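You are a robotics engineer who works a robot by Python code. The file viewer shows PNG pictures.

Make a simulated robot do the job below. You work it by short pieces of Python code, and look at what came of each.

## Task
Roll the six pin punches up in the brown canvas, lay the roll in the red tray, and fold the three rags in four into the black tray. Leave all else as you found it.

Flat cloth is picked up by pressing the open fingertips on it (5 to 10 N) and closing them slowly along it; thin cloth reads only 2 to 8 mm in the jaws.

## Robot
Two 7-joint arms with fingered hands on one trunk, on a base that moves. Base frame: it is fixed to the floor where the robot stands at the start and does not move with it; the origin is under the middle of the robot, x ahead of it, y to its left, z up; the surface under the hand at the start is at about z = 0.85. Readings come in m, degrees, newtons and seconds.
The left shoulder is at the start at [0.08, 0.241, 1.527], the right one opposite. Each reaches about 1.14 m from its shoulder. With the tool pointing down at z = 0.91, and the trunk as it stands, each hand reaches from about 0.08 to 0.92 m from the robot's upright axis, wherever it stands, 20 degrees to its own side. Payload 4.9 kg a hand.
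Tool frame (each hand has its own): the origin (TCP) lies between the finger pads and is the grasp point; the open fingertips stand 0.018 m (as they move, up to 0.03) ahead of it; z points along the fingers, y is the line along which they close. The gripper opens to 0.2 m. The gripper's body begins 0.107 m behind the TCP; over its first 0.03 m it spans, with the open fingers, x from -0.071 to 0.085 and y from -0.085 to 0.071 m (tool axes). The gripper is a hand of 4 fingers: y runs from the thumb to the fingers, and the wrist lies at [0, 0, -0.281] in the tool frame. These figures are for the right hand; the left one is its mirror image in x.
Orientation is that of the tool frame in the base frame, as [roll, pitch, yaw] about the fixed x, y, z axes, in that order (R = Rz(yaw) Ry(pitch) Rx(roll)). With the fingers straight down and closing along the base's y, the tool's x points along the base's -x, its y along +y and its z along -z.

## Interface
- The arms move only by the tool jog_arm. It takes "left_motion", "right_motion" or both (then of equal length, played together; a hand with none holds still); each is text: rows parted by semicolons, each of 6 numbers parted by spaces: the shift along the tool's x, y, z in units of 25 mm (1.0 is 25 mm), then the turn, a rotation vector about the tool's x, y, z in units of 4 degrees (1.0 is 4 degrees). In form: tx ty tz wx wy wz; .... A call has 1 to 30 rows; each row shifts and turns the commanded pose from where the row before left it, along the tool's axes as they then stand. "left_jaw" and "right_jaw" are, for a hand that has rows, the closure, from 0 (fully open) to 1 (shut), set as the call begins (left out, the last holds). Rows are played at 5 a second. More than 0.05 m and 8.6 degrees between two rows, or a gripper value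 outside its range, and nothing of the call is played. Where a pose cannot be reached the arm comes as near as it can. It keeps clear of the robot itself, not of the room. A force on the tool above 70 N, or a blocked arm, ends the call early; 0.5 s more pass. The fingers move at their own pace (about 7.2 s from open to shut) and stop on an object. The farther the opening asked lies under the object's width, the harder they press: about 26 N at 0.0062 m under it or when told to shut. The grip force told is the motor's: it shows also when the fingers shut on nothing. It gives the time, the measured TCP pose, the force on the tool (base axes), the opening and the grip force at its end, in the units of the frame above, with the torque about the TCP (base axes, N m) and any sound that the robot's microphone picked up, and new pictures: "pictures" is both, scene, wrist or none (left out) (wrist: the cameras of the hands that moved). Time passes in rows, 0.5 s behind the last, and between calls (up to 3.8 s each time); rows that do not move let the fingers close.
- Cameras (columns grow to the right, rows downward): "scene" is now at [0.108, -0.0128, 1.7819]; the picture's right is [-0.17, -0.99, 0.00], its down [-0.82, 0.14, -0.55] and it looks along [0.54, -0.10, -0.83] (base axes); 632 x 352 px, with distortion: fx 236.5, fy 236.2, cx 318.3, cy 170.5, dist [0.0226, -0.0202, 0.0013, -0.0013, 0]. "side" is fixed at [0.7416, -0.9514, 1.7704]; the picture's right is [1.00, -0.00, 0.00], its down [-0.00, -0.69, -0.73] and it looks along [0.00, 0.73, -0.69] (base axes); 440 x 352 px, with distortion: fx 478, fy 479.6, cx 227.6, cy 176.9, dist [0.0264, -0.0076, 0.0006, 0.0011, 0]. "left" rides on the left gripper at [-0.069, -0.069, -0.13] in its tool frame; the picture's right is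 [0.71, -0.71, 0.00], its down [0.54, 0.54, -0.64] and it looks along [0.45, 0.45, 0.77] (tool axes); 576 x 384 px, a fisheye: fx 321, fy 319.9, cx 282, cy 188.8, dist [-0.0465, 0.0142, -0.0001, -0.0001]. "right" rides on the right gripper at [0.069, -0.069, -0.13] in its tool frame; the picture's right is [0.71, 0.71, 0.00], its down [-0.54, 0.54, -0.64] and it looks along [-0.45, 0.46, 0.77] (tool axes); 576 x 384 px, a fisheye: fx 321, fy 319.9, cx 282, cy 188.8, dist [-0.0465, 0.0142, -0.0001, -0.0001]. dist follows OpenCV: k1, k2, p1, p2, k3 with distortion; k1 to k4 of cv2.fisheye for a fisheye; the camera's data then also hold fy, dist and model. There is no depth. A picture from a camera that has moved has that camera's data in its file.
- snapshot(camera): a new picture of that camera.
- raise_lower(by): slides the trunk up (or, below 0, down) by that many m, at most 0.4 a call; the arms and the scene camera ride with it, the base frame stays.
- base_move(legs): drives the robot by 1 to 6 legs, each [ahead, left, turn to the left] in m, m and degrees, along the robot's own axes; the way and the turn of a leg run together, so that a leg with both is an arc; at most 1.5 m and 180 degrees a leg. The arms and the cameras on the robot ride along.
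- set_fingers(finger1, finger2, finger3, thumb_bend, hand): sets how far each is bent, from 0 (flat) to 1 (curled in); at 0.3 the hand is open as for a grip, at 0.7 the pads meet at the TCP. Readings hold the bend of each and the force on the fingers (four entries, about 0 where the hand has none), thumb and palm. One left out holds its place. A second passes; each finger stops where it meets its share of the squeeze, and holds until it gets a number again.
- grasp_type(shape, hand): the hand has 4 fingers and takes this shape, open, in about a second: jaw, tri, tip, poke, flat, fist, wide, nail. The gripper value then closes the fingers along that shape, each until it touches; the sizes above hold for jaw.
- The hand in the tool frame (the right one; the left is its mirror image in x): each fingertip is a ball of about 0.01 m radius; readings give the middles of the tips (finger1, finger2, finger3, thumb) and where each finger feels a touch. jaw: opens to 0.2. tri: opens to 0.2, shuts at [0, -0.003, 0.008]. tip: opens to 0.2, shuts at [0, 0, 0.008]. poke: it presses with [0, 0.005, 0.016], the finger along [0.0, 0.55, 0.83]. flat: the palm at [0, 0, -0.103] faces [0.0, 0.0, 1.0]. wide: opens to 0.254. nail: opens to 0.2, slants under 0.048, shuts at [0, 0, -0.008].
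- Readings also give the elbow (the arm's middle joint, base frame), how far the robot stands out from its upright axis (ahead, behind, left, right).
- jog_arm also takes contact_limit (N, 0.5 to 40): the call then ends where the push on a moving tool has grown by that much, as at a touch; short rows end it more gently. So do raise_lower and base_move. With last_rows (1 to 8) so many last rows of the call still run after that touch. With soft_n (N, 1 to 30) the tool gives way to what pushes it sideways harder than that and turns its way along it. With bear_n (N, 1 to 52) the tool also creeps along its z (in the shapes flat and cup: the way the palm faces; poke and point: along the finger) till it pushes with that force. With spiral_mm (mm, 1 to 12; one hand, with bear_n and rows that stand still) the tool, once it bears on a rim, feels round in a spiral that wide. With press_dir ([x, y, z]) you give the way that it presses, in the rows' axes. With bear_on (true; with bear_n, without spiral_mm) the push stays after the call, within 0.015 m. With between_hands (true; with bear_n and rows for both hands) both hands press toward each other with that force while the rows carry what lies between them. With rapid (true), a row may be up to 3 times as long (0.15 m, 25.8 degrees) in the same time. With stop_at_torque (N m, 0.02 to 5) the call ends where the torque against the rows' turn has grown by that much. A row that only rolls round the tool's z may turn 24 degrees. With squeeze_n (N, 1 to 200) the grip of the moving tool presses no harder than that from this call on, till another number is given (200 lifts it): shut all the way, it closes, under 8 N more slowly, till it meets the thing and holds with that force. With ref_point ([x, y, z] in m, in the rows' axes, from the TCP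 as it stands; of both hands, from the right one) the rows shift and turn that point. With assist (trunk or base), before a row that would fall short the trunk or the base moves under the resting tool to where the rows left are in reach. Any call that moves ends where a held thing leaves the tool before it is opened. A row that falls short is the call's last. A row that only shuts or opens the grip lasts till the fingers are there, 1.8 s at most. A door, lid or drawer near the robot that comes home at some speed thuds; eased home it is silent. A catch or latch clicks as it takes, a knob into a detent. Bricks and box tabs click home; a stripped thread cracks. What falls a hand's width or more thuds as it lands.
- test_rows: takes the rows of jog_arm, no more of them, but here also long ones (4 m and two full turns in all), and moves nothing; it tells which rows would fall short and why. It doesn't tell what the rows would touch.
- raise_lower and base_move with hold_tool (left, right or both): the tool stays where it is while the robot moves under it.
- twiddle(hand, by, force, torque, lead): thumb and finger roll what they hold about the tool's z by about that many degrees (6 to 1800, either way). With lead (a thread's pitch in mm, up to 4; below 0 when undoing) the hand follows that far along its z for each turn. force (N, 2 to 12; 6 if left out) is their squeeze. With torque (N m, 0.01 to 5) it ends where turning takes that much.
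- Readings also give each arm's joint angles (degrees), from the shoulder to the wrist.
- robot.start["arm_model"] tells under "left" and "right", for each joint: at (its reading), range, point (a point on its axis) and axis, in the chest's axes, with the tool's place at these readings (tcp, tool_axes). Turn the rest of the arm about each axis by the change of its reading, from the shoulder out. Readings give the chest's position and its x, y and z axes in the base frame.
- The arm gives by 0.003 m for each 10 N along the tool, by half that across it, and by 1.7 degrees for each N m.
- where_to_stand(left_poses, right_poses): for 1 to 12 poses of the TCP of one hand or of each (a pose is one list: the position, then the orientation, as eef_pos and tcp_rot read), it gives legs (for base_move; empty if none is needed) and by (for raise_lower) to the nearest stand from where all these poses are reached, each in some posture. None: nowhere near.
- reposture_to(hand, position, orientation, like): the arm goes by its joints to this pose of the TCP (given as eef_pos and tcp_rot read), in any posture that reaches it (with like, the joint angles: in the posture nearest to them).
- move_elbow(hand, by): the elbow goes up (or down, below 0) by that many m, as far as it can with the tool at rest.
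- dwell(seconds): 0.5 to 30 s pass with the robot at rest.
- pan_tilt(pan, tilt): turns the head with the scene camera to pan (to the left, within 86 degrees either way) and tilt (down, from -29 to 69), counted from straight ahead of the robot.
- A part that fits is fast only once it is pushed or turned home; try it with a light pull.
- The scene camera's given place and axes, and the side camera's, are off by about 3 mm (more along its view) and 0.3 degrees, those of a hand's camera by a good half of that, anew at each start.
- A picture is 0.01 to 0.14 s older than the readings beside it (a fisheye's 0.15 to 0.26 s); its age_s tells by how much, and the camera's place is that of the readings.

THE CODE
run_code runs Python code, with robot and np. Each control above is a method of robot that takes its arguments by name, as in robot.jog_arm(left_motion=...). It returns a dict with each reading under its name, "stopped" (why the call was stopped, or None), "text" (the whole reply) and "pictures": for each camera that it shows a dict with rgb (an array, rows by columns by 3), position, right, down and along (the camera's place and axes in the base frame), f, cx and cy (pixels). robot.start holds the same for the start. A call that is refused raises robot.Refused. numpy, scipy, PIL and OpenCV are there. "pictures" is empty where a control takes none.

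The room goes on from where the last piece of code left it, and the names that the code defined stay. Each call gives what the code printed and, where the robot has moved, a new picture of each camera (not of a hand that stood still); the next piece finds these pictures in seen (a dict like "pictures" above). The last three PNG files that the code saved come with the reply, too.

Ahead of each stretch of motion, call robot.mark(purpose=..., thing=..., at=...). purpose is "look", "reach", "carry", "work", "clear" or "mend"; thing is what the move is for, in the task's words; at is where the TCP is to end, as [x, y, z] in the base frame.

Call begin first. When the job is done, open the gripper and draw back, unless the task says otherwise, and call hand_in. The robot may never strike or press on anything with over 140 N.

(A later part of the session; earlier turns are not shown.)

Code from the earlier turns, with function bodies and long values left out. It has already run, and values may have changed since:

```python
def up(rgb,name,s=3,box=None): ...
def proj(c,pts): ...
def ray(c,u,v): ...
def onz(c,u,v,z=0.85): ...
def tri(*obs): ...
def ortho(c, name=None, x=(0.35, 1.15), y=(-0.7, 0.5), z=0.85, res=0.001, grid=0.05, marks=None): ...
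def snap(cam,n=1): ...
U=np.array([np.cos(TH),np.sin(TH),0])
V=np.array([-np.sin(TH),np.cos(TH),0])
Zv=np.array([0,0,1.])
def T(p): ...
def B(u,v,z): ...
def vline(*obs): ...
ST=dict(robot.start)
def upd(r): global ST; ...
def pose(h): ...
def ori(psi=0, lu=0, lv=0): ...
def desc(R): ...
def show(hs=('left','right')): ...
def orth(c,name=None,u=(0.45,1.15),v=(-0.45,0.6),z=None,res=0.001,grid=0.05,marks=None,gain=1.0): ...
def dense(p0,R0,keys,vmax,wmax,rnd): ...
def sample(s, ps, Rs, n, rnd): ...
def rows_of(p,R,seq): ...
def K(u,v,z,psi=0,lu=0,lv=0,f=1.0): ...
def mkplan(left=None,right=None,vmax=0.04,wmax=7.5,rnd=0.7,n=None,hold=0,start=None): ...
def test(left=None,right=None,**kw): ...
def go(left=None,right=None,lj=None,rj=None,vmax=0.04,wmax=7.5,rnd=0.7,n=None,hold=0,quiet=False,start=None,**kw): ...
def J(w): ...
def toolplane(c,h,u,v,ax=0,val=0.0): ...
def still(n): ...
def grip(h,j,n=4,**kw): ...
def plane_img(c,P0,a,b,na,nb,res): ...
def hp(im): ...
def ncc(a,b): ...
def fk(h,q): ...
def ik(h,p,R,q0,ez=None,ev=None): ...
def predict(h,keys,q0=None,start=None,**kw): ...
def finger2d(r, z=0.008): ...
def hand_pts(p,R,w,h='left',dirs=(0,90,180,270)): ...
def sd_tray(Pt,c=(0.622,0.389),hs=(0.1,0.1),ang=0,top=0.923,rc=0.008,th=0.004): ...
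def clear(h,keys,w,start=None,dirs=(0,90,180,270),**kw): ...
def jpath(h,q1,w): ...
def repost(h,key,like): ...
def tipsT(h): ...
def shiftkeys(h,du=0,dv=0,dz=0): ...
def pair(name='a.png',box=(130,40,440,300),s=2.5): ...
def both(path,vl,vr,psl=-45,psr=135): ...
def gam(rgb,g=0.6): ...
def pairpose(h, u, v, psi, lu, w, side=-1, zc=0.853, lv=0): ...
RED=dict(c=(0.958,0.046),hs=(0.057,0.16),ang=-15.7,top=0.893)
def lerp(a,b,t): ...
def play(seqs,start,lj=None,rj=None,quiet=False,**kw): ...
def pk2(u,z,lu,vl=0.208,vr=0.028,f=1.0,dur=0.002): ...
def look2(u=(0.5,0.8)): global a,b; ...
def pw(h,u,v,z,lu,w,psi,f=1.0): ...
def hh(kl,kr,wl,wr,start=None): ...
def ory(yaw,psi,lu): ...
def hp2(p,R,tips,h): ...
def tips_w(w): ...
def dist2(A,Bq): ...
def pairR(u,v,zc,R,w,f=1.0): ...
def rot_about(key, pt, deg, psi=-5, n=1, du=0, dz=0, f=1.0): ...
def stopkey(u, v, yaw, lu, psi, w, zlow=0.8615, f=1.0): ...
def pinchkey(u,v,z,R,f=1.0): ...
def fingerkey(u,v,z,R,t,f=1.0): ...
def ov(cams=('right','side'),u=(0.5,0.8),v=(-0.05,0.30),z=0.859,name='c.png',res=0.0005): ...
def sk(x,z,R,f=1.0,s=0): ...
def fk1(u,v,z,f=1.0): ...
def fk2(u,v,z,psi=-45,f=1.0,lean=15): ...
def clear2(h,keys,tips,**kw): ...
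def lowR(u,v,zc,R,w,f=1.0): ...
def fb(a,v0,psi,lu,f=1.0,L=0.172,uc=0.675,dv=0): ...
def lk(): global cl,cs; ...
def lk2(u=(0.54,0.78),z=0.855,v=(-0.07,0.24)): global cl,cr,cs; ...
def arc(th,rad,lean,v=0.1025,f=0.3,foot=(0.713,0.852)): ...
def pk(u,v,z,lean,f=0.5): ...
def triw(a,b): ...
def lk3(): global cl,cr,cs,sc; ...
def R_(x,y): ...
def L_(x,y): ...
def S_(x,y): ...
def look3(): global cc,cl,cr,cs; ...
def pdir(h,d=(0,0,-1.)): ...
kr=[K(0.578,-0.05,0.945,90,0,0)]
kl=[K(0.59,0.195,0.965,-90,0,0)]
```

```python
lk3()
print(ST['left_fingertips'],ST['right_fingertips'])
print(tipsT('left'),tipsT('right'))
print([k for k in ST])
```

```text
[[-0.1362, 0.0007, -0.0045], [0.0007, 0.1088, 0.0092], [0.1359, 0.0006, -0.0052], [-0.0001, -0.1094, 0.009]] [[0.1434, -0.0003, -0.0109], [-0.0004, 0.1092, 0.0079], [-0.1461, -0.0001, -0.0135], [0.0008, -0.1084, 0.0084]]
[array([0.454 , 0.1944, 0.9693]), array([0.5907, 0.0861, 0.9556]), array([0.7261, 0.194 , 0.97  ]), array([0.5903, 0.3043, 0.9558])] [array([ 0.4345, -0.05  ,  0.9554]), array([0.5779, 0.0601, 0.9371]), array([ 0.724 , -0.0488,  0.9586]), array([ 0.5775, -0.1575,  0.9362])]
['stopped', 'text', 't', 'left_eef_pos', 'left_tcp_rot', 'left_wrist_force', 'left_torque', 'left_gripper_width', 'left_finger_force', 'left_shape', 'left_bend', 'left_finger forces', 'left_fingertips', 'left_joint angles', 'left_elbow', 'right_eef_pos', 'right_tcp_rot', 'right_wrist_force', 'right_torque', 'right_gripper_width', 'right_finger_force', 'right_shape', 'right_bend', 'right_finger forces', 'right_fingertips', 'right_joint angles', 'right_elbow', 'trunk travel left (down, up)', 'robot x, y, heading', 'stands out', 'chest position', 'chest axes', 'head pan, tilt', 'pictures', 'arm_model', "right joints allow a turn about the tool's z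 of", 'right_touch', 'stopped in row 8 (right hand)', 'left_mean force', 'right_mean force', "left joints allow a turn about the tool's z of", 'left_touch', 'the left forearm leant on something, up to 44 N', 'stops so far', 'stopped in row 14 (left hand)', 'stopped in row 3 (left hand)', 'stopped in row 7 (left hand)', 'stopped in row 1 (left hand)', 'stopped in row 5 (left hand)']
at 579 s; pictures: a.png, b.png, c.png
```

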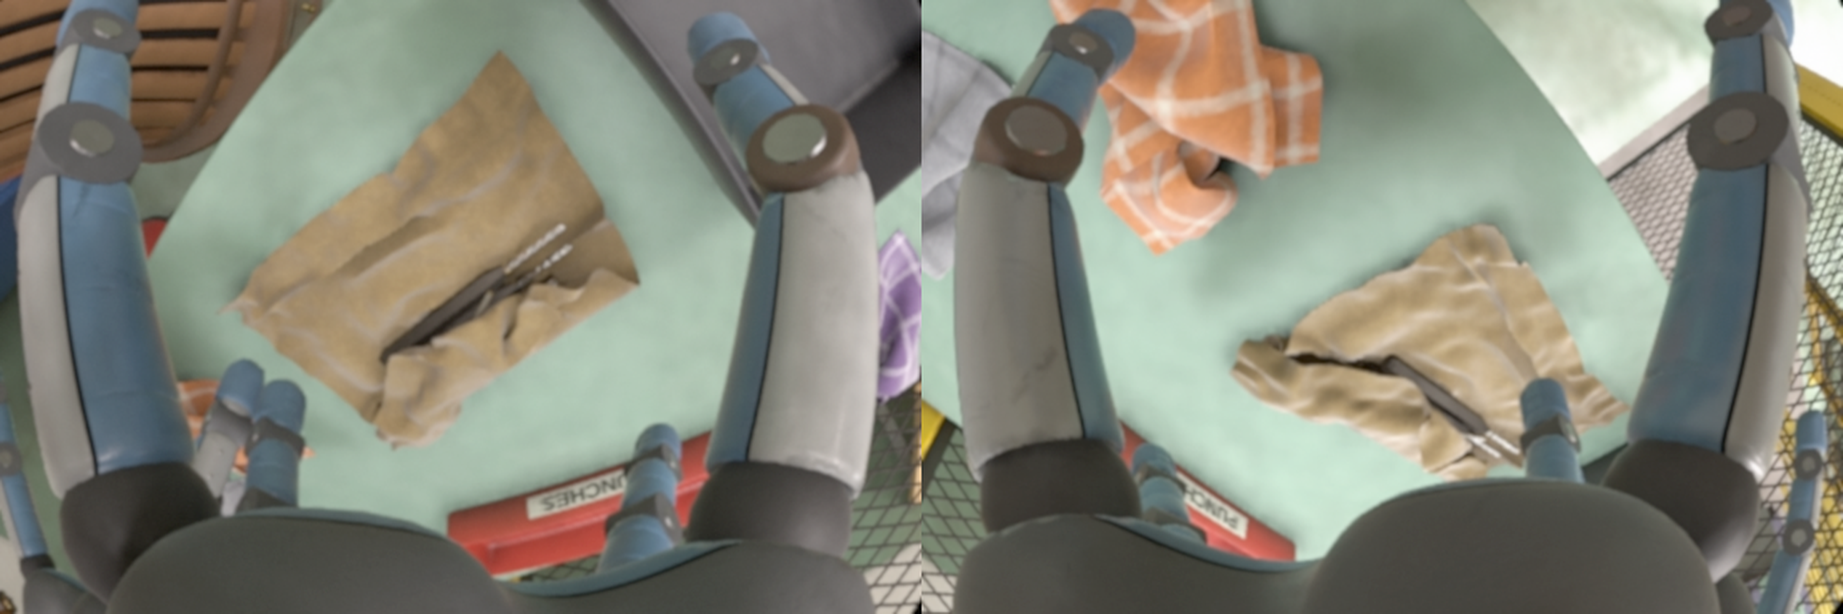

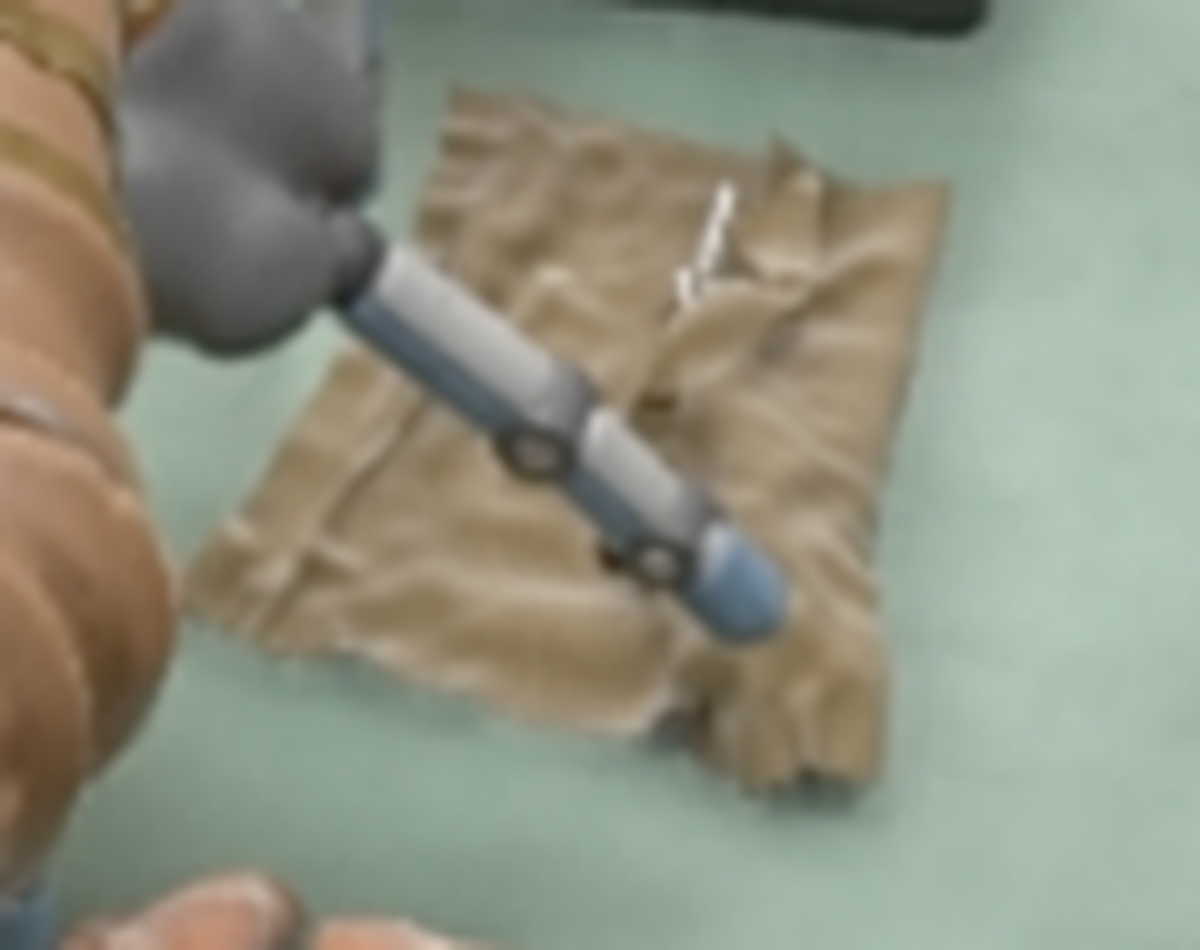

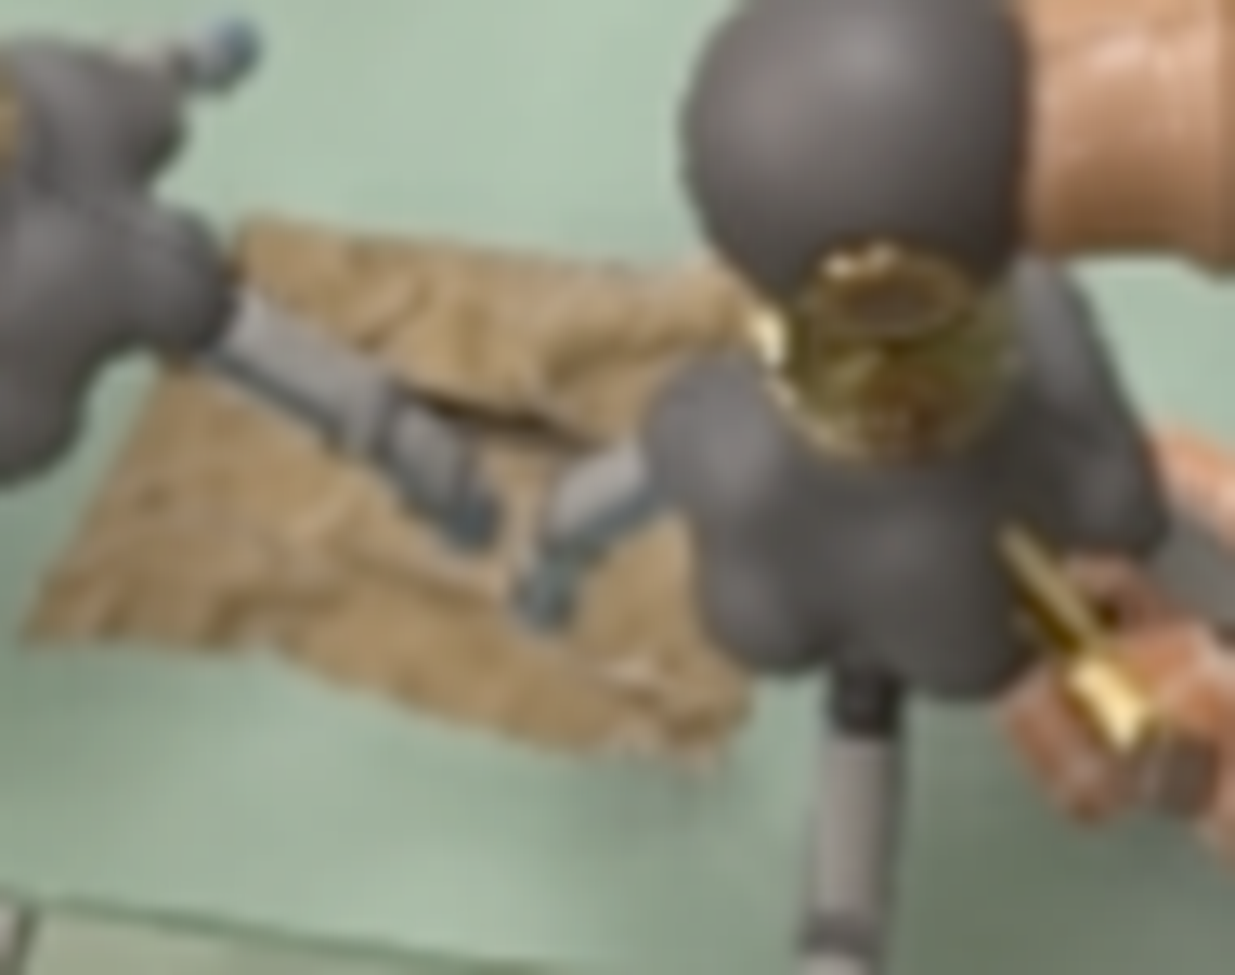

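```python
lk2(u=(0.52,0.78),v=(-0.03,0.29),z=0.853)
print(RED)
print(ST['left_bend'],ST['right_bend'])
```

```text
{'c': (0.958, 0.046), 'hs': (0.057, 0.16), 'ang': -15.7, 'top': 0.893}
[0.11, 0.3, 0.11, 0.32] [0.0, 0.3, 0.0, 0.3]
at 579 s; pictures: a.png, c.png
```

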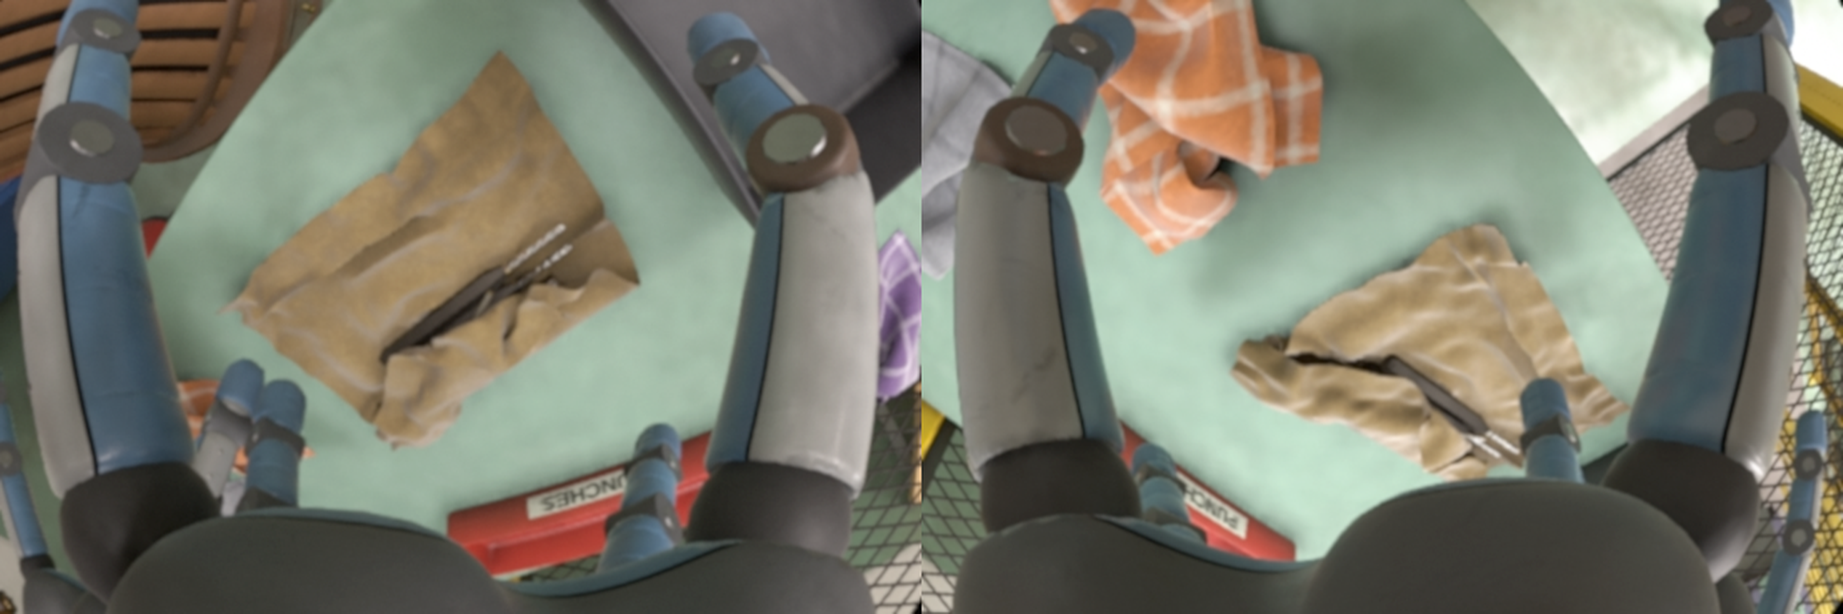

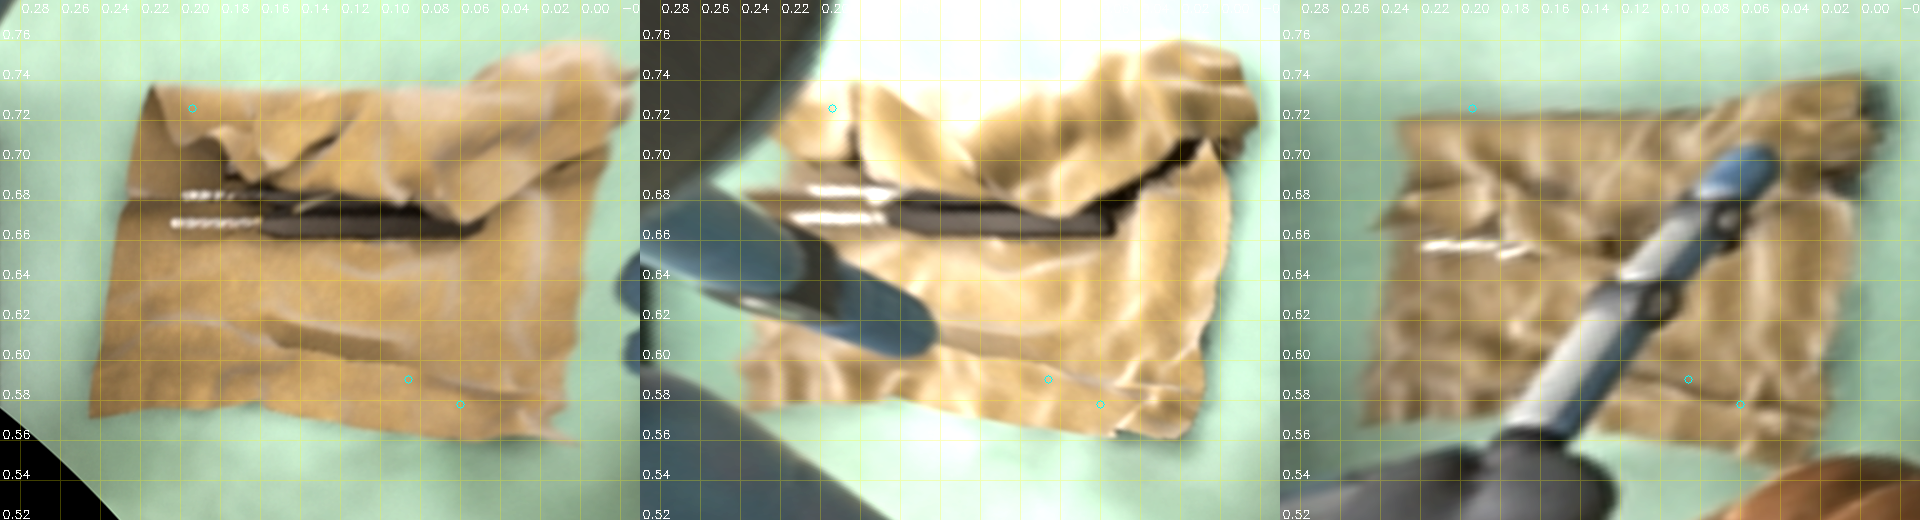

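```python
def hand_pts(p,R,w,h='left',dirs=(0,90,180,270),shape=None):
    shape=shape or ST.get(h+'_shape','jaw')
    F0=finger2d(w/2+0.01);pts=[];rad=[]
    Fs=np.array([[0.055,-0.107],[0.098,-0.0627],[0.127,-0.033],[0.146,-0.013]])
    for a in dirs:
        F=Fs if (shape in('tip','nail') and a in(0,180)) else F0
        e=np.array([np.cos(np.radians(a)),np.sin(np.radians(a)),0])
        for i,rr in zip(range(3),(0.013,0.012,0.0105)):
            for t in np.linspace(0,1,7):
                q=F[i]*(1-t)+F[i+1]*t;pts.append(e*q[0]+Zv*q[1]);rad.append(rr)
        pts.append(e*0.048+Zv*-0.13);rad.append(0.026)
    pts.append(np.array([-0.069 if h=='left' else 0.069,-0.069,-0.135]));rad.append(0.022)
    W=p+R.apply(np.array(pts));return np.c_[W@U,W@V,W[:,2]],np.array(rad)
print(ST['left_shape'],ST['right_shape'])
Rr=ori(90,-15,0);Rl=ori(-90,-15,0)
kr=[pinchkey(0.575,0.04,0.92,Rr),pinchkey(0.575,0.064,0.885,Rr),pinchkey(0.575,0.064,0.866,Rr,0.5)]
kl=[pinchkey(0.587,0.235,0.97,Rl)]
hh(kl,kr,0.044,0.044);clear('left',kl,0.044);clear('right',kr,0.044);predict('left',kl);predict('right',kr)
test(left=kl,right=kr)
```

```text
tip tip
hand-hand mm [71. 52. 34. 25. 24. 28.]
left clearance mm black,red,table,lfence,bfence [ 41.4 209.9  91.  239.  384.8] at rows [3 0 3 3 0]
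right clearance mm black,red,table,lfence,bfence [142.1 152.5 -13.  418.1 397.1] at rows [5 0 5 5 0]
left pred elbow v range 0.4531 0.4694 end [0.171  0.4694 1.2769] q [  75.   58. -116.  124.   40.  -78.  -50.] maxerr 0.0
right pred elbow v range -0.4402 -0.3215 end [ 0.6307 -0.3215  1.226 ] q [  18.   49. -111.  102.   32.  -89.   24.] maxerr 0.0
6 rows: every row is in reach
left fingertips at the last pose, as now bent (base frame): [[0.484, 0.15, 0.949], [0.6, 0.018, 0.97], [0.747, 0.103, 1.018], [0.639, 0.234, 0.97]]
right fingertips at the last pose, as now bent (base frame): [[0.435, -0.015, 0.847], [0.596, 0.066, 0.865], [0.71, -0.065, 0.924], [0.558, -0.148, 0.866]]
at 579 s; pictures: scene, side
```

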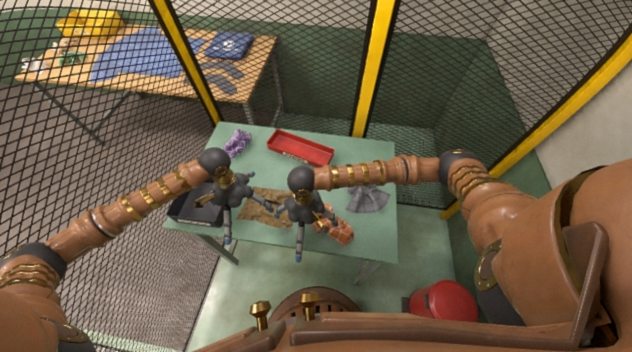

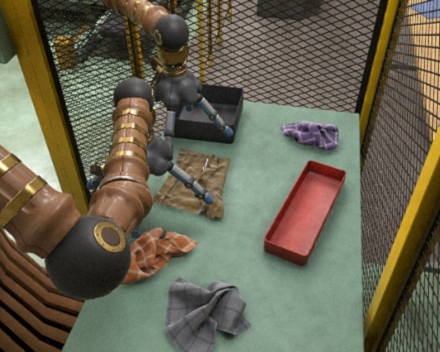

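```python
robot.mark(purpose='reach',thing='brown canvas (outer end)',at=[float(x) for x in B(0.575,0.064,0.868)])
r=upd(robot.move_elbow(hand='left',by=-0.07));show(('left',))
predict('left',kl)
```

```text
t 580.5 stopped None
left uvz [0.5905 0.1948 0.9648] psi,lu,lv [-90.1   0.   -0. ] F [-1.1, -2.0, 0.2] w 0.1996 grip 0.1 ff [0.0, 0.0, 0.0, 0.0, 0.0, 0.0] 
    elbow [0.2293 0.3994 1.204 ] q [65.5, 44.8, -102.9, 116.5, 44.0, -100.1, -56.0]
left pred elbow v range 0.4031 0.4175 end [0.1414 0.4175 1.2124] q [  81.   47. -112.  124.   36.  -86.  -60.] maxerr 0.0
at 580 s; pictures: scene, left, side
```

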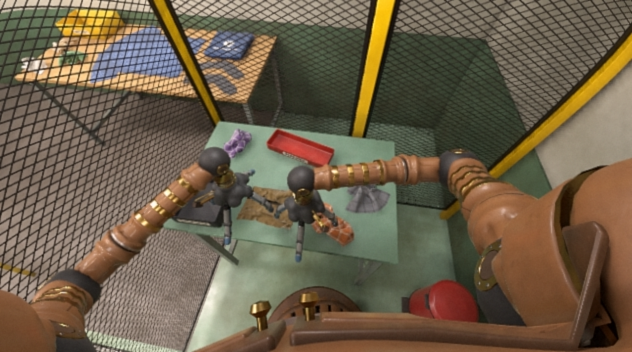

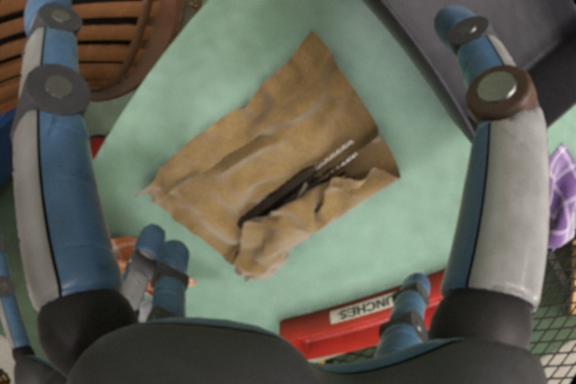

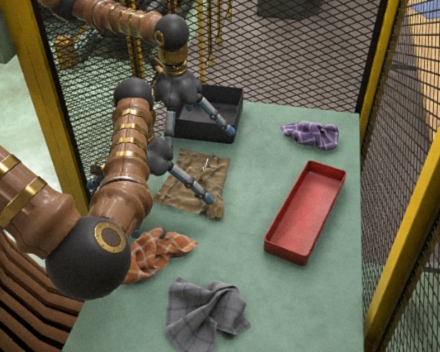

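```python
kr=[pinchkey(0.575,0.03,0.925,Rr),pinchkey(0.575,0.064,0.89,Rr),pinchkey(0.575,0.064,0.872,Rr)]
r=go(left=kl,right=kr,lj=J(0.044),rj=J(0.044),n=28)
print(ST['right_fingertips'],tipsT('right'))
lk2(u=(0.52,0.78),v=(-0.03,0.29),z=0.853)
```

```text
t 586.5 stopped None
left uvz [0.5849 0.2339 0.9769] psi,lu,lv [-90.2 -14.6  -0.3] F [-0.7, -1.5, -1.2] w 0.0436 grip 0.1 ff [0.0, 0.0, 0.0, 0.0, 0.0, 0.0] 
    elbow [0.1427 0.4172 1.215 ] q [81.1, 47.3, -112.5, 125.1, 35.6, -86.7, -59.6]
right uvz [0.5724 0.0637 0.8793] psi,lu,lv [ 90.  -14.8   0.1] F [-0.4, 0.6, 1.5] w 0.0436 grip 0.0 ff [0.0, 0.0, 0.0, 0.0, 0.1, 0.0] 
    elbow [ 0.6339 -0.3229  1.228 ] q [18.1, 49.5, -110.9, 103.4, 31.9, -89.7, 24.6]
    err left [-0.     -0.0011 -0.0008] 0.51 rows 28
    err right [-0.0005 -0.0003 -0.0004] 0.22 rows 28
    ["left joints allow a turn about the tool's z of: [170.0, -260.0]", "right joints allow a turn about the tool's z of: [190.0, -230.0]", 'stops so far: 1']
[[0.1434, -0.0003, -0.0109], [-0.0004, 0.0318, 0.0084], [-0.1442, 0.0007, -0.0112], [-0.0011, -0.0323, 0.0081]] [array([0.431 , 0.0634, 0.8532]), array([0.575 , 0.0955, 0.8712]), array([0.709 , 0.0644, 0.927 ]), array([0.5756, 0.0314, 0.8718])]
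at 587 s; pictures: scene, right, left, side, a.png, c.png
```

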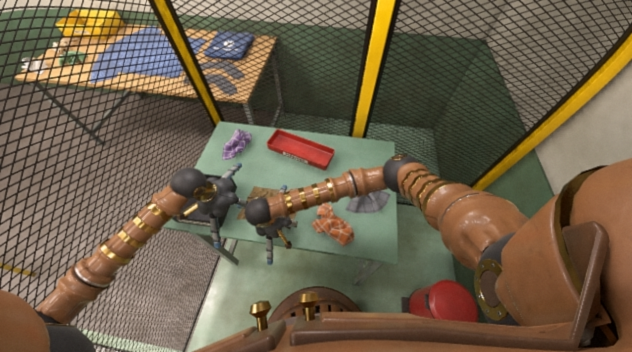

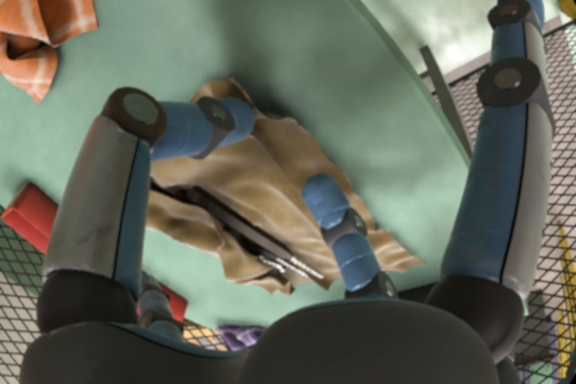

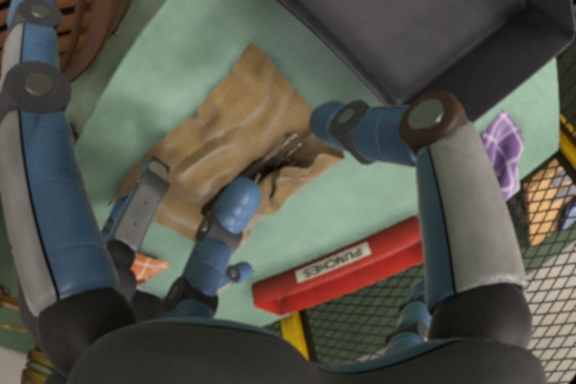

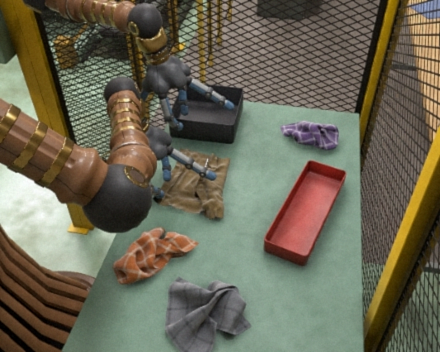

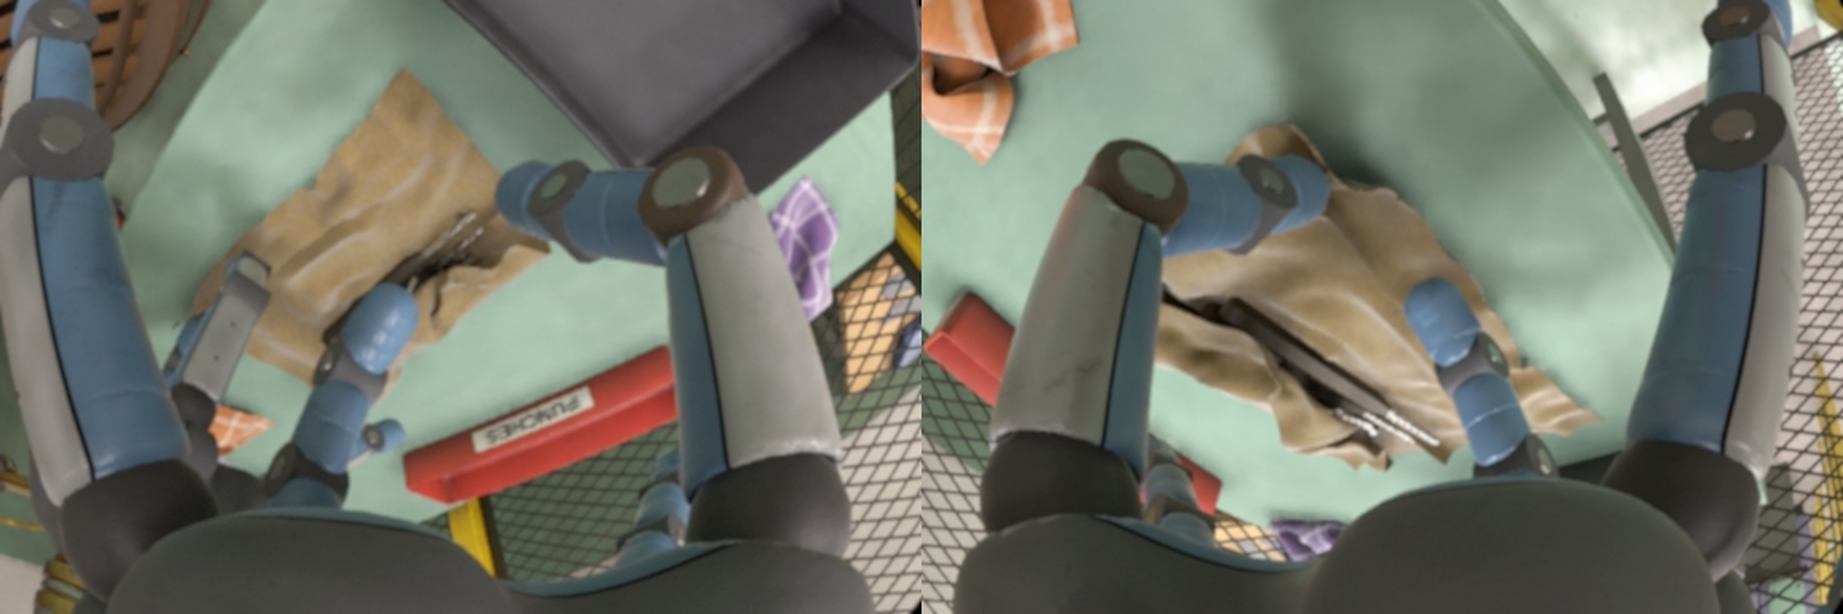

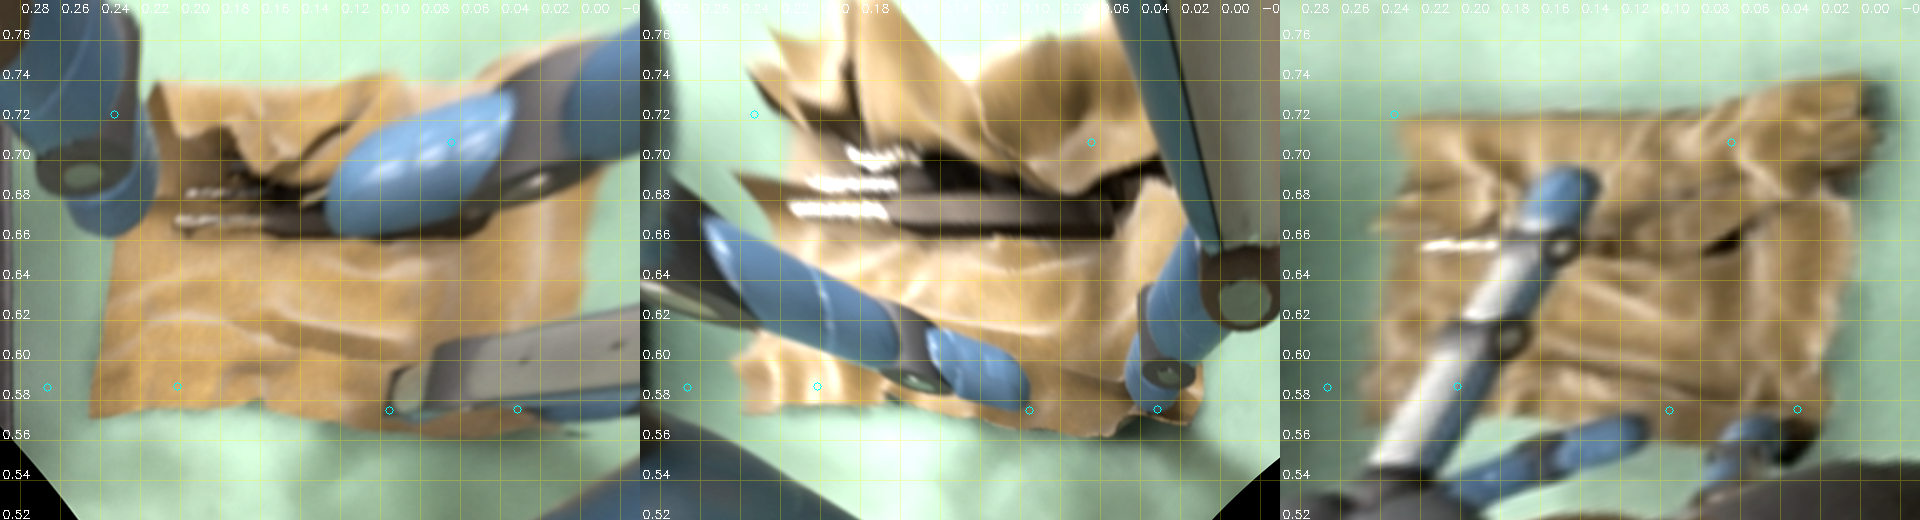

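```python
r=go(right=[pinchkey(0.577,0.064,0.8595,Rr)],vmax=0.01)
r=grip('right',1.0,9,bear_n=7,press_dir=pdir('right'))
print(tipsT('right'))
lk3()
```

```text
t 587.6 stopped None
right uvz [0.5743 0.0643 0.8699] psi,lu,lv [ 90.  -15.3   0.1] F [-3.7, 1.1, 5.5] w 0.0442 grip 0.1 ff [0.0, 4.1, 0.0, 0.0, 2.7, 0.0] 
    elbow [ 0.6318 -0.3222  1.225 ] q [18.0, 49.0, -111.3, 102.2, 31.0, -88.7, 24.5]
    err right [-0.0007  0.0003  0.0027] 0.32 rows 3
    ["right joints allow a turn about the tool's z of: [190.0, -230.0]", 'stops so far: 1']
t 591.8 stopped None
right uvz [0.575  0.0642 0.8716] psi,lu,lv [ 90.  -15.4   0.1] F [-1.1, 0.6, 7.2] w 0.0 grip 25.7 ff [0.0, 5.1, 0.0, 0.1, 2.2, 0.0] 
    elbow [ 0.6318 -0.3222  1.225 ] q [17.9, 49.0, -111.2, 102.3, 31.0, -89.0, 24.5]
   tips [[0.123, -0.0002, 0.0043], [-0.0021, 0.0082, 0.0104], [-0.1297, 0.0, 0.0], [0.0008, -0.0083, 0.0099]]
[array([0.4575, 0.064 , 0.8348]), array([0.5798, 0.0724, 0.8621]), array([0.7   , 0.0642, 0.906 ]), array([0.5768, 0.0559, 0.8619])]
at 592 s; pictures: scene, right, side, a.png, b.png, c.png
```

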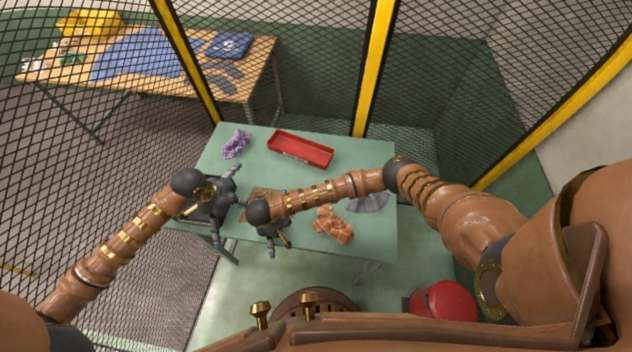

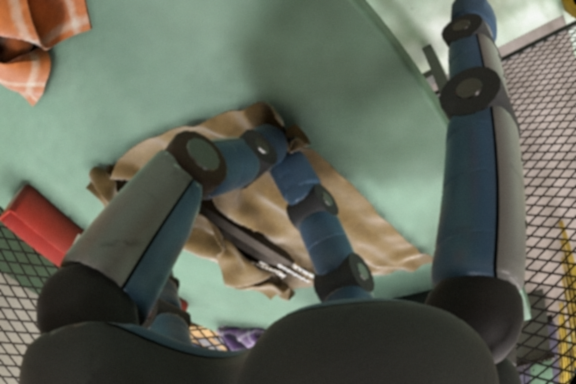

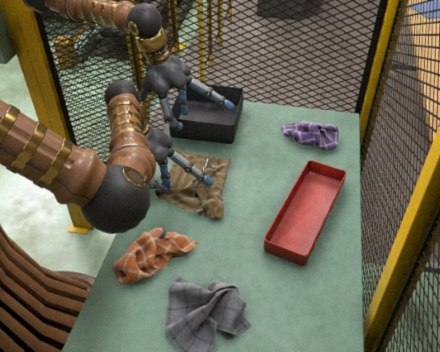

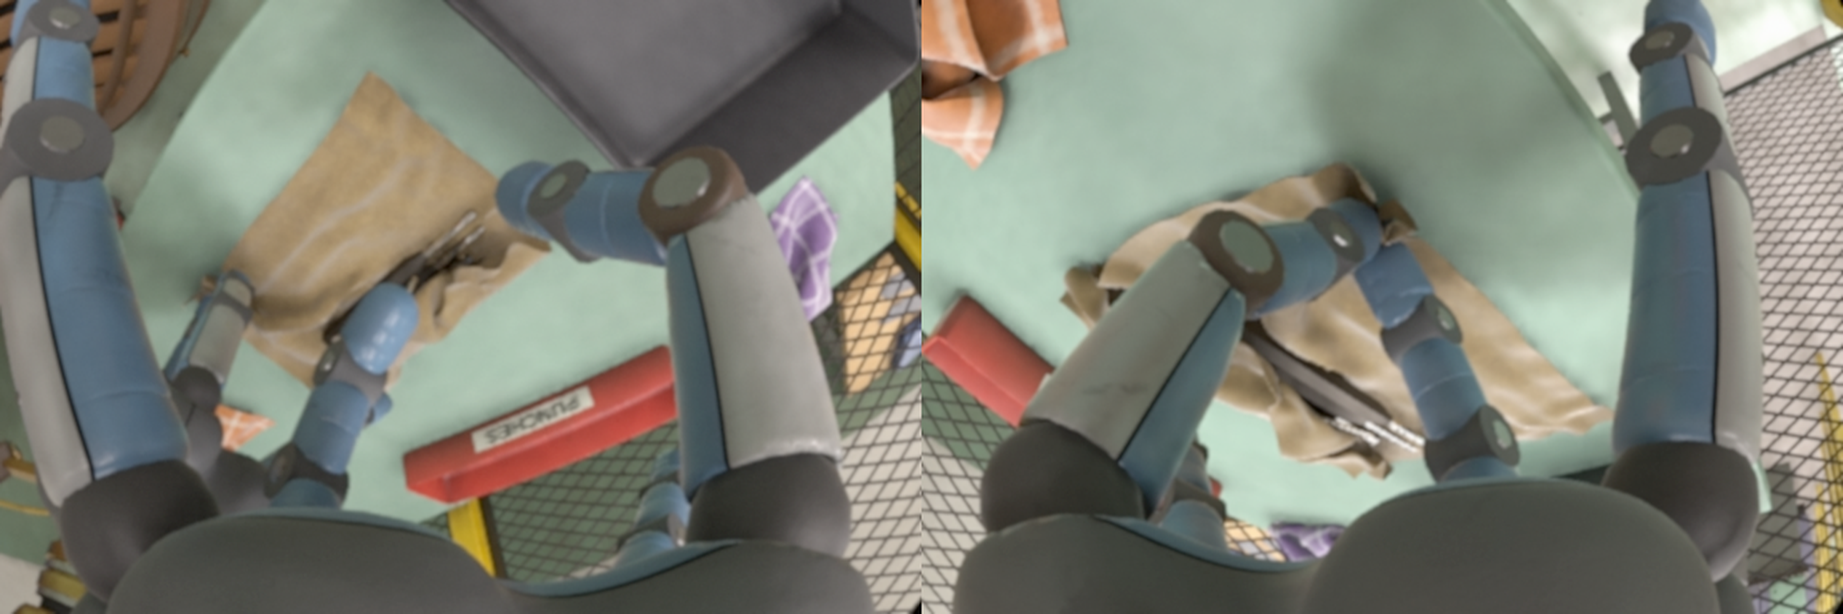

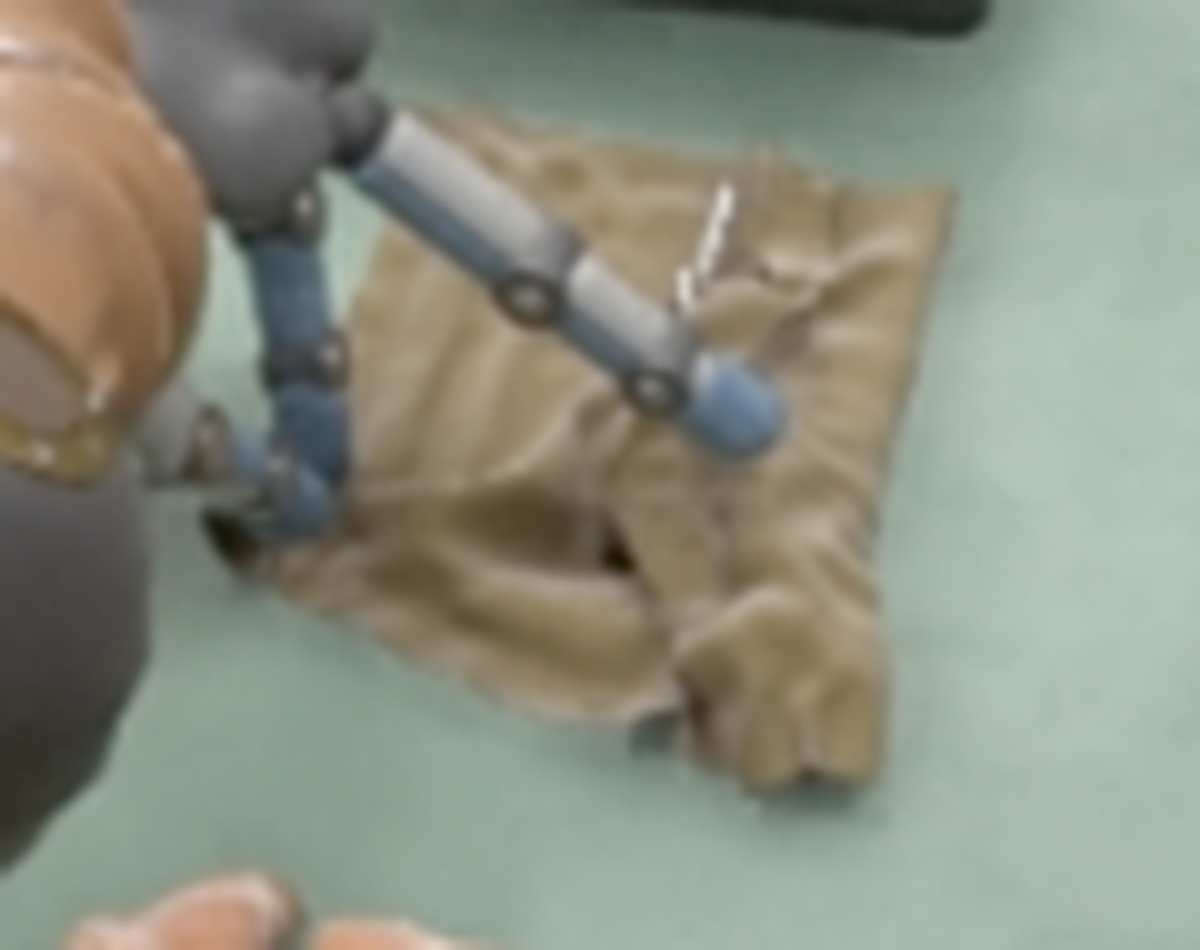

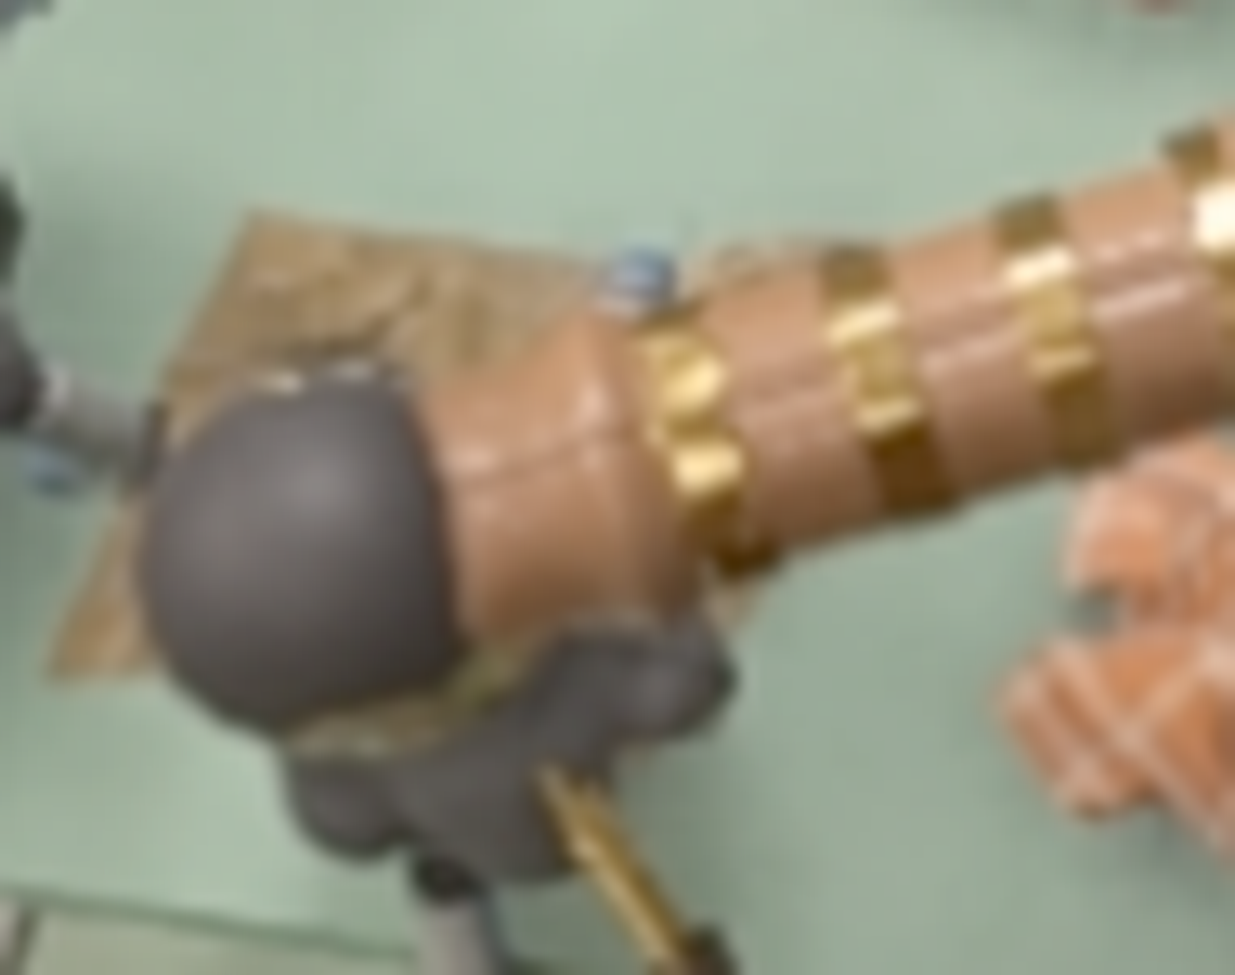

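```python
robot.mark(purpose='work',thing='brown canvas (outer end)',at=[float(x) for x in B(0.583,0.07,0.89)])
p,R=pose('right')
r=go(right=[pinchkey(0.584,0.068,0.88,Rr)],vmax=0.012)
print(ST['right_fingertips'],ST['right_bend'])
lk2(u=(0.52,0.78),v=(-0.03,0.29),z=0.853)
```

```text
t 593.0 stopped None
right uvz [0.5822 0.0681 0.8854] psi,lu,lv [ 90.  -14.7   0.3] F [0.2, 0.6, 0.0] w 0.0 grip 11.0 ff [0.0, 0.0, 0.0, 0.0, 0.0, 0.0] 
    elbow [ 0.6367 -0.3213  1.23  ] q [17.9, 49.8, -109.5, 102.9, 32.7, -90.0, 23.4]
    err right [ 0.0003  0.0001 -0.0023] 0.42 rows 4
    ["right joints allow a turn about the tool's z of: [190.0, -230.0]", 'stops so far: 1']
[[0.1246, -0.0004, 0.0032], [-0.0016, 0.0087, 0.0111], [-0.1281, 0.0002, 0.0014], [0.0008, -0.0083, 0.0099]] [0.18, 0.69, 0.17, 0.7]
at 593 s; pictures: scene, right, side, a.png, c.png
```

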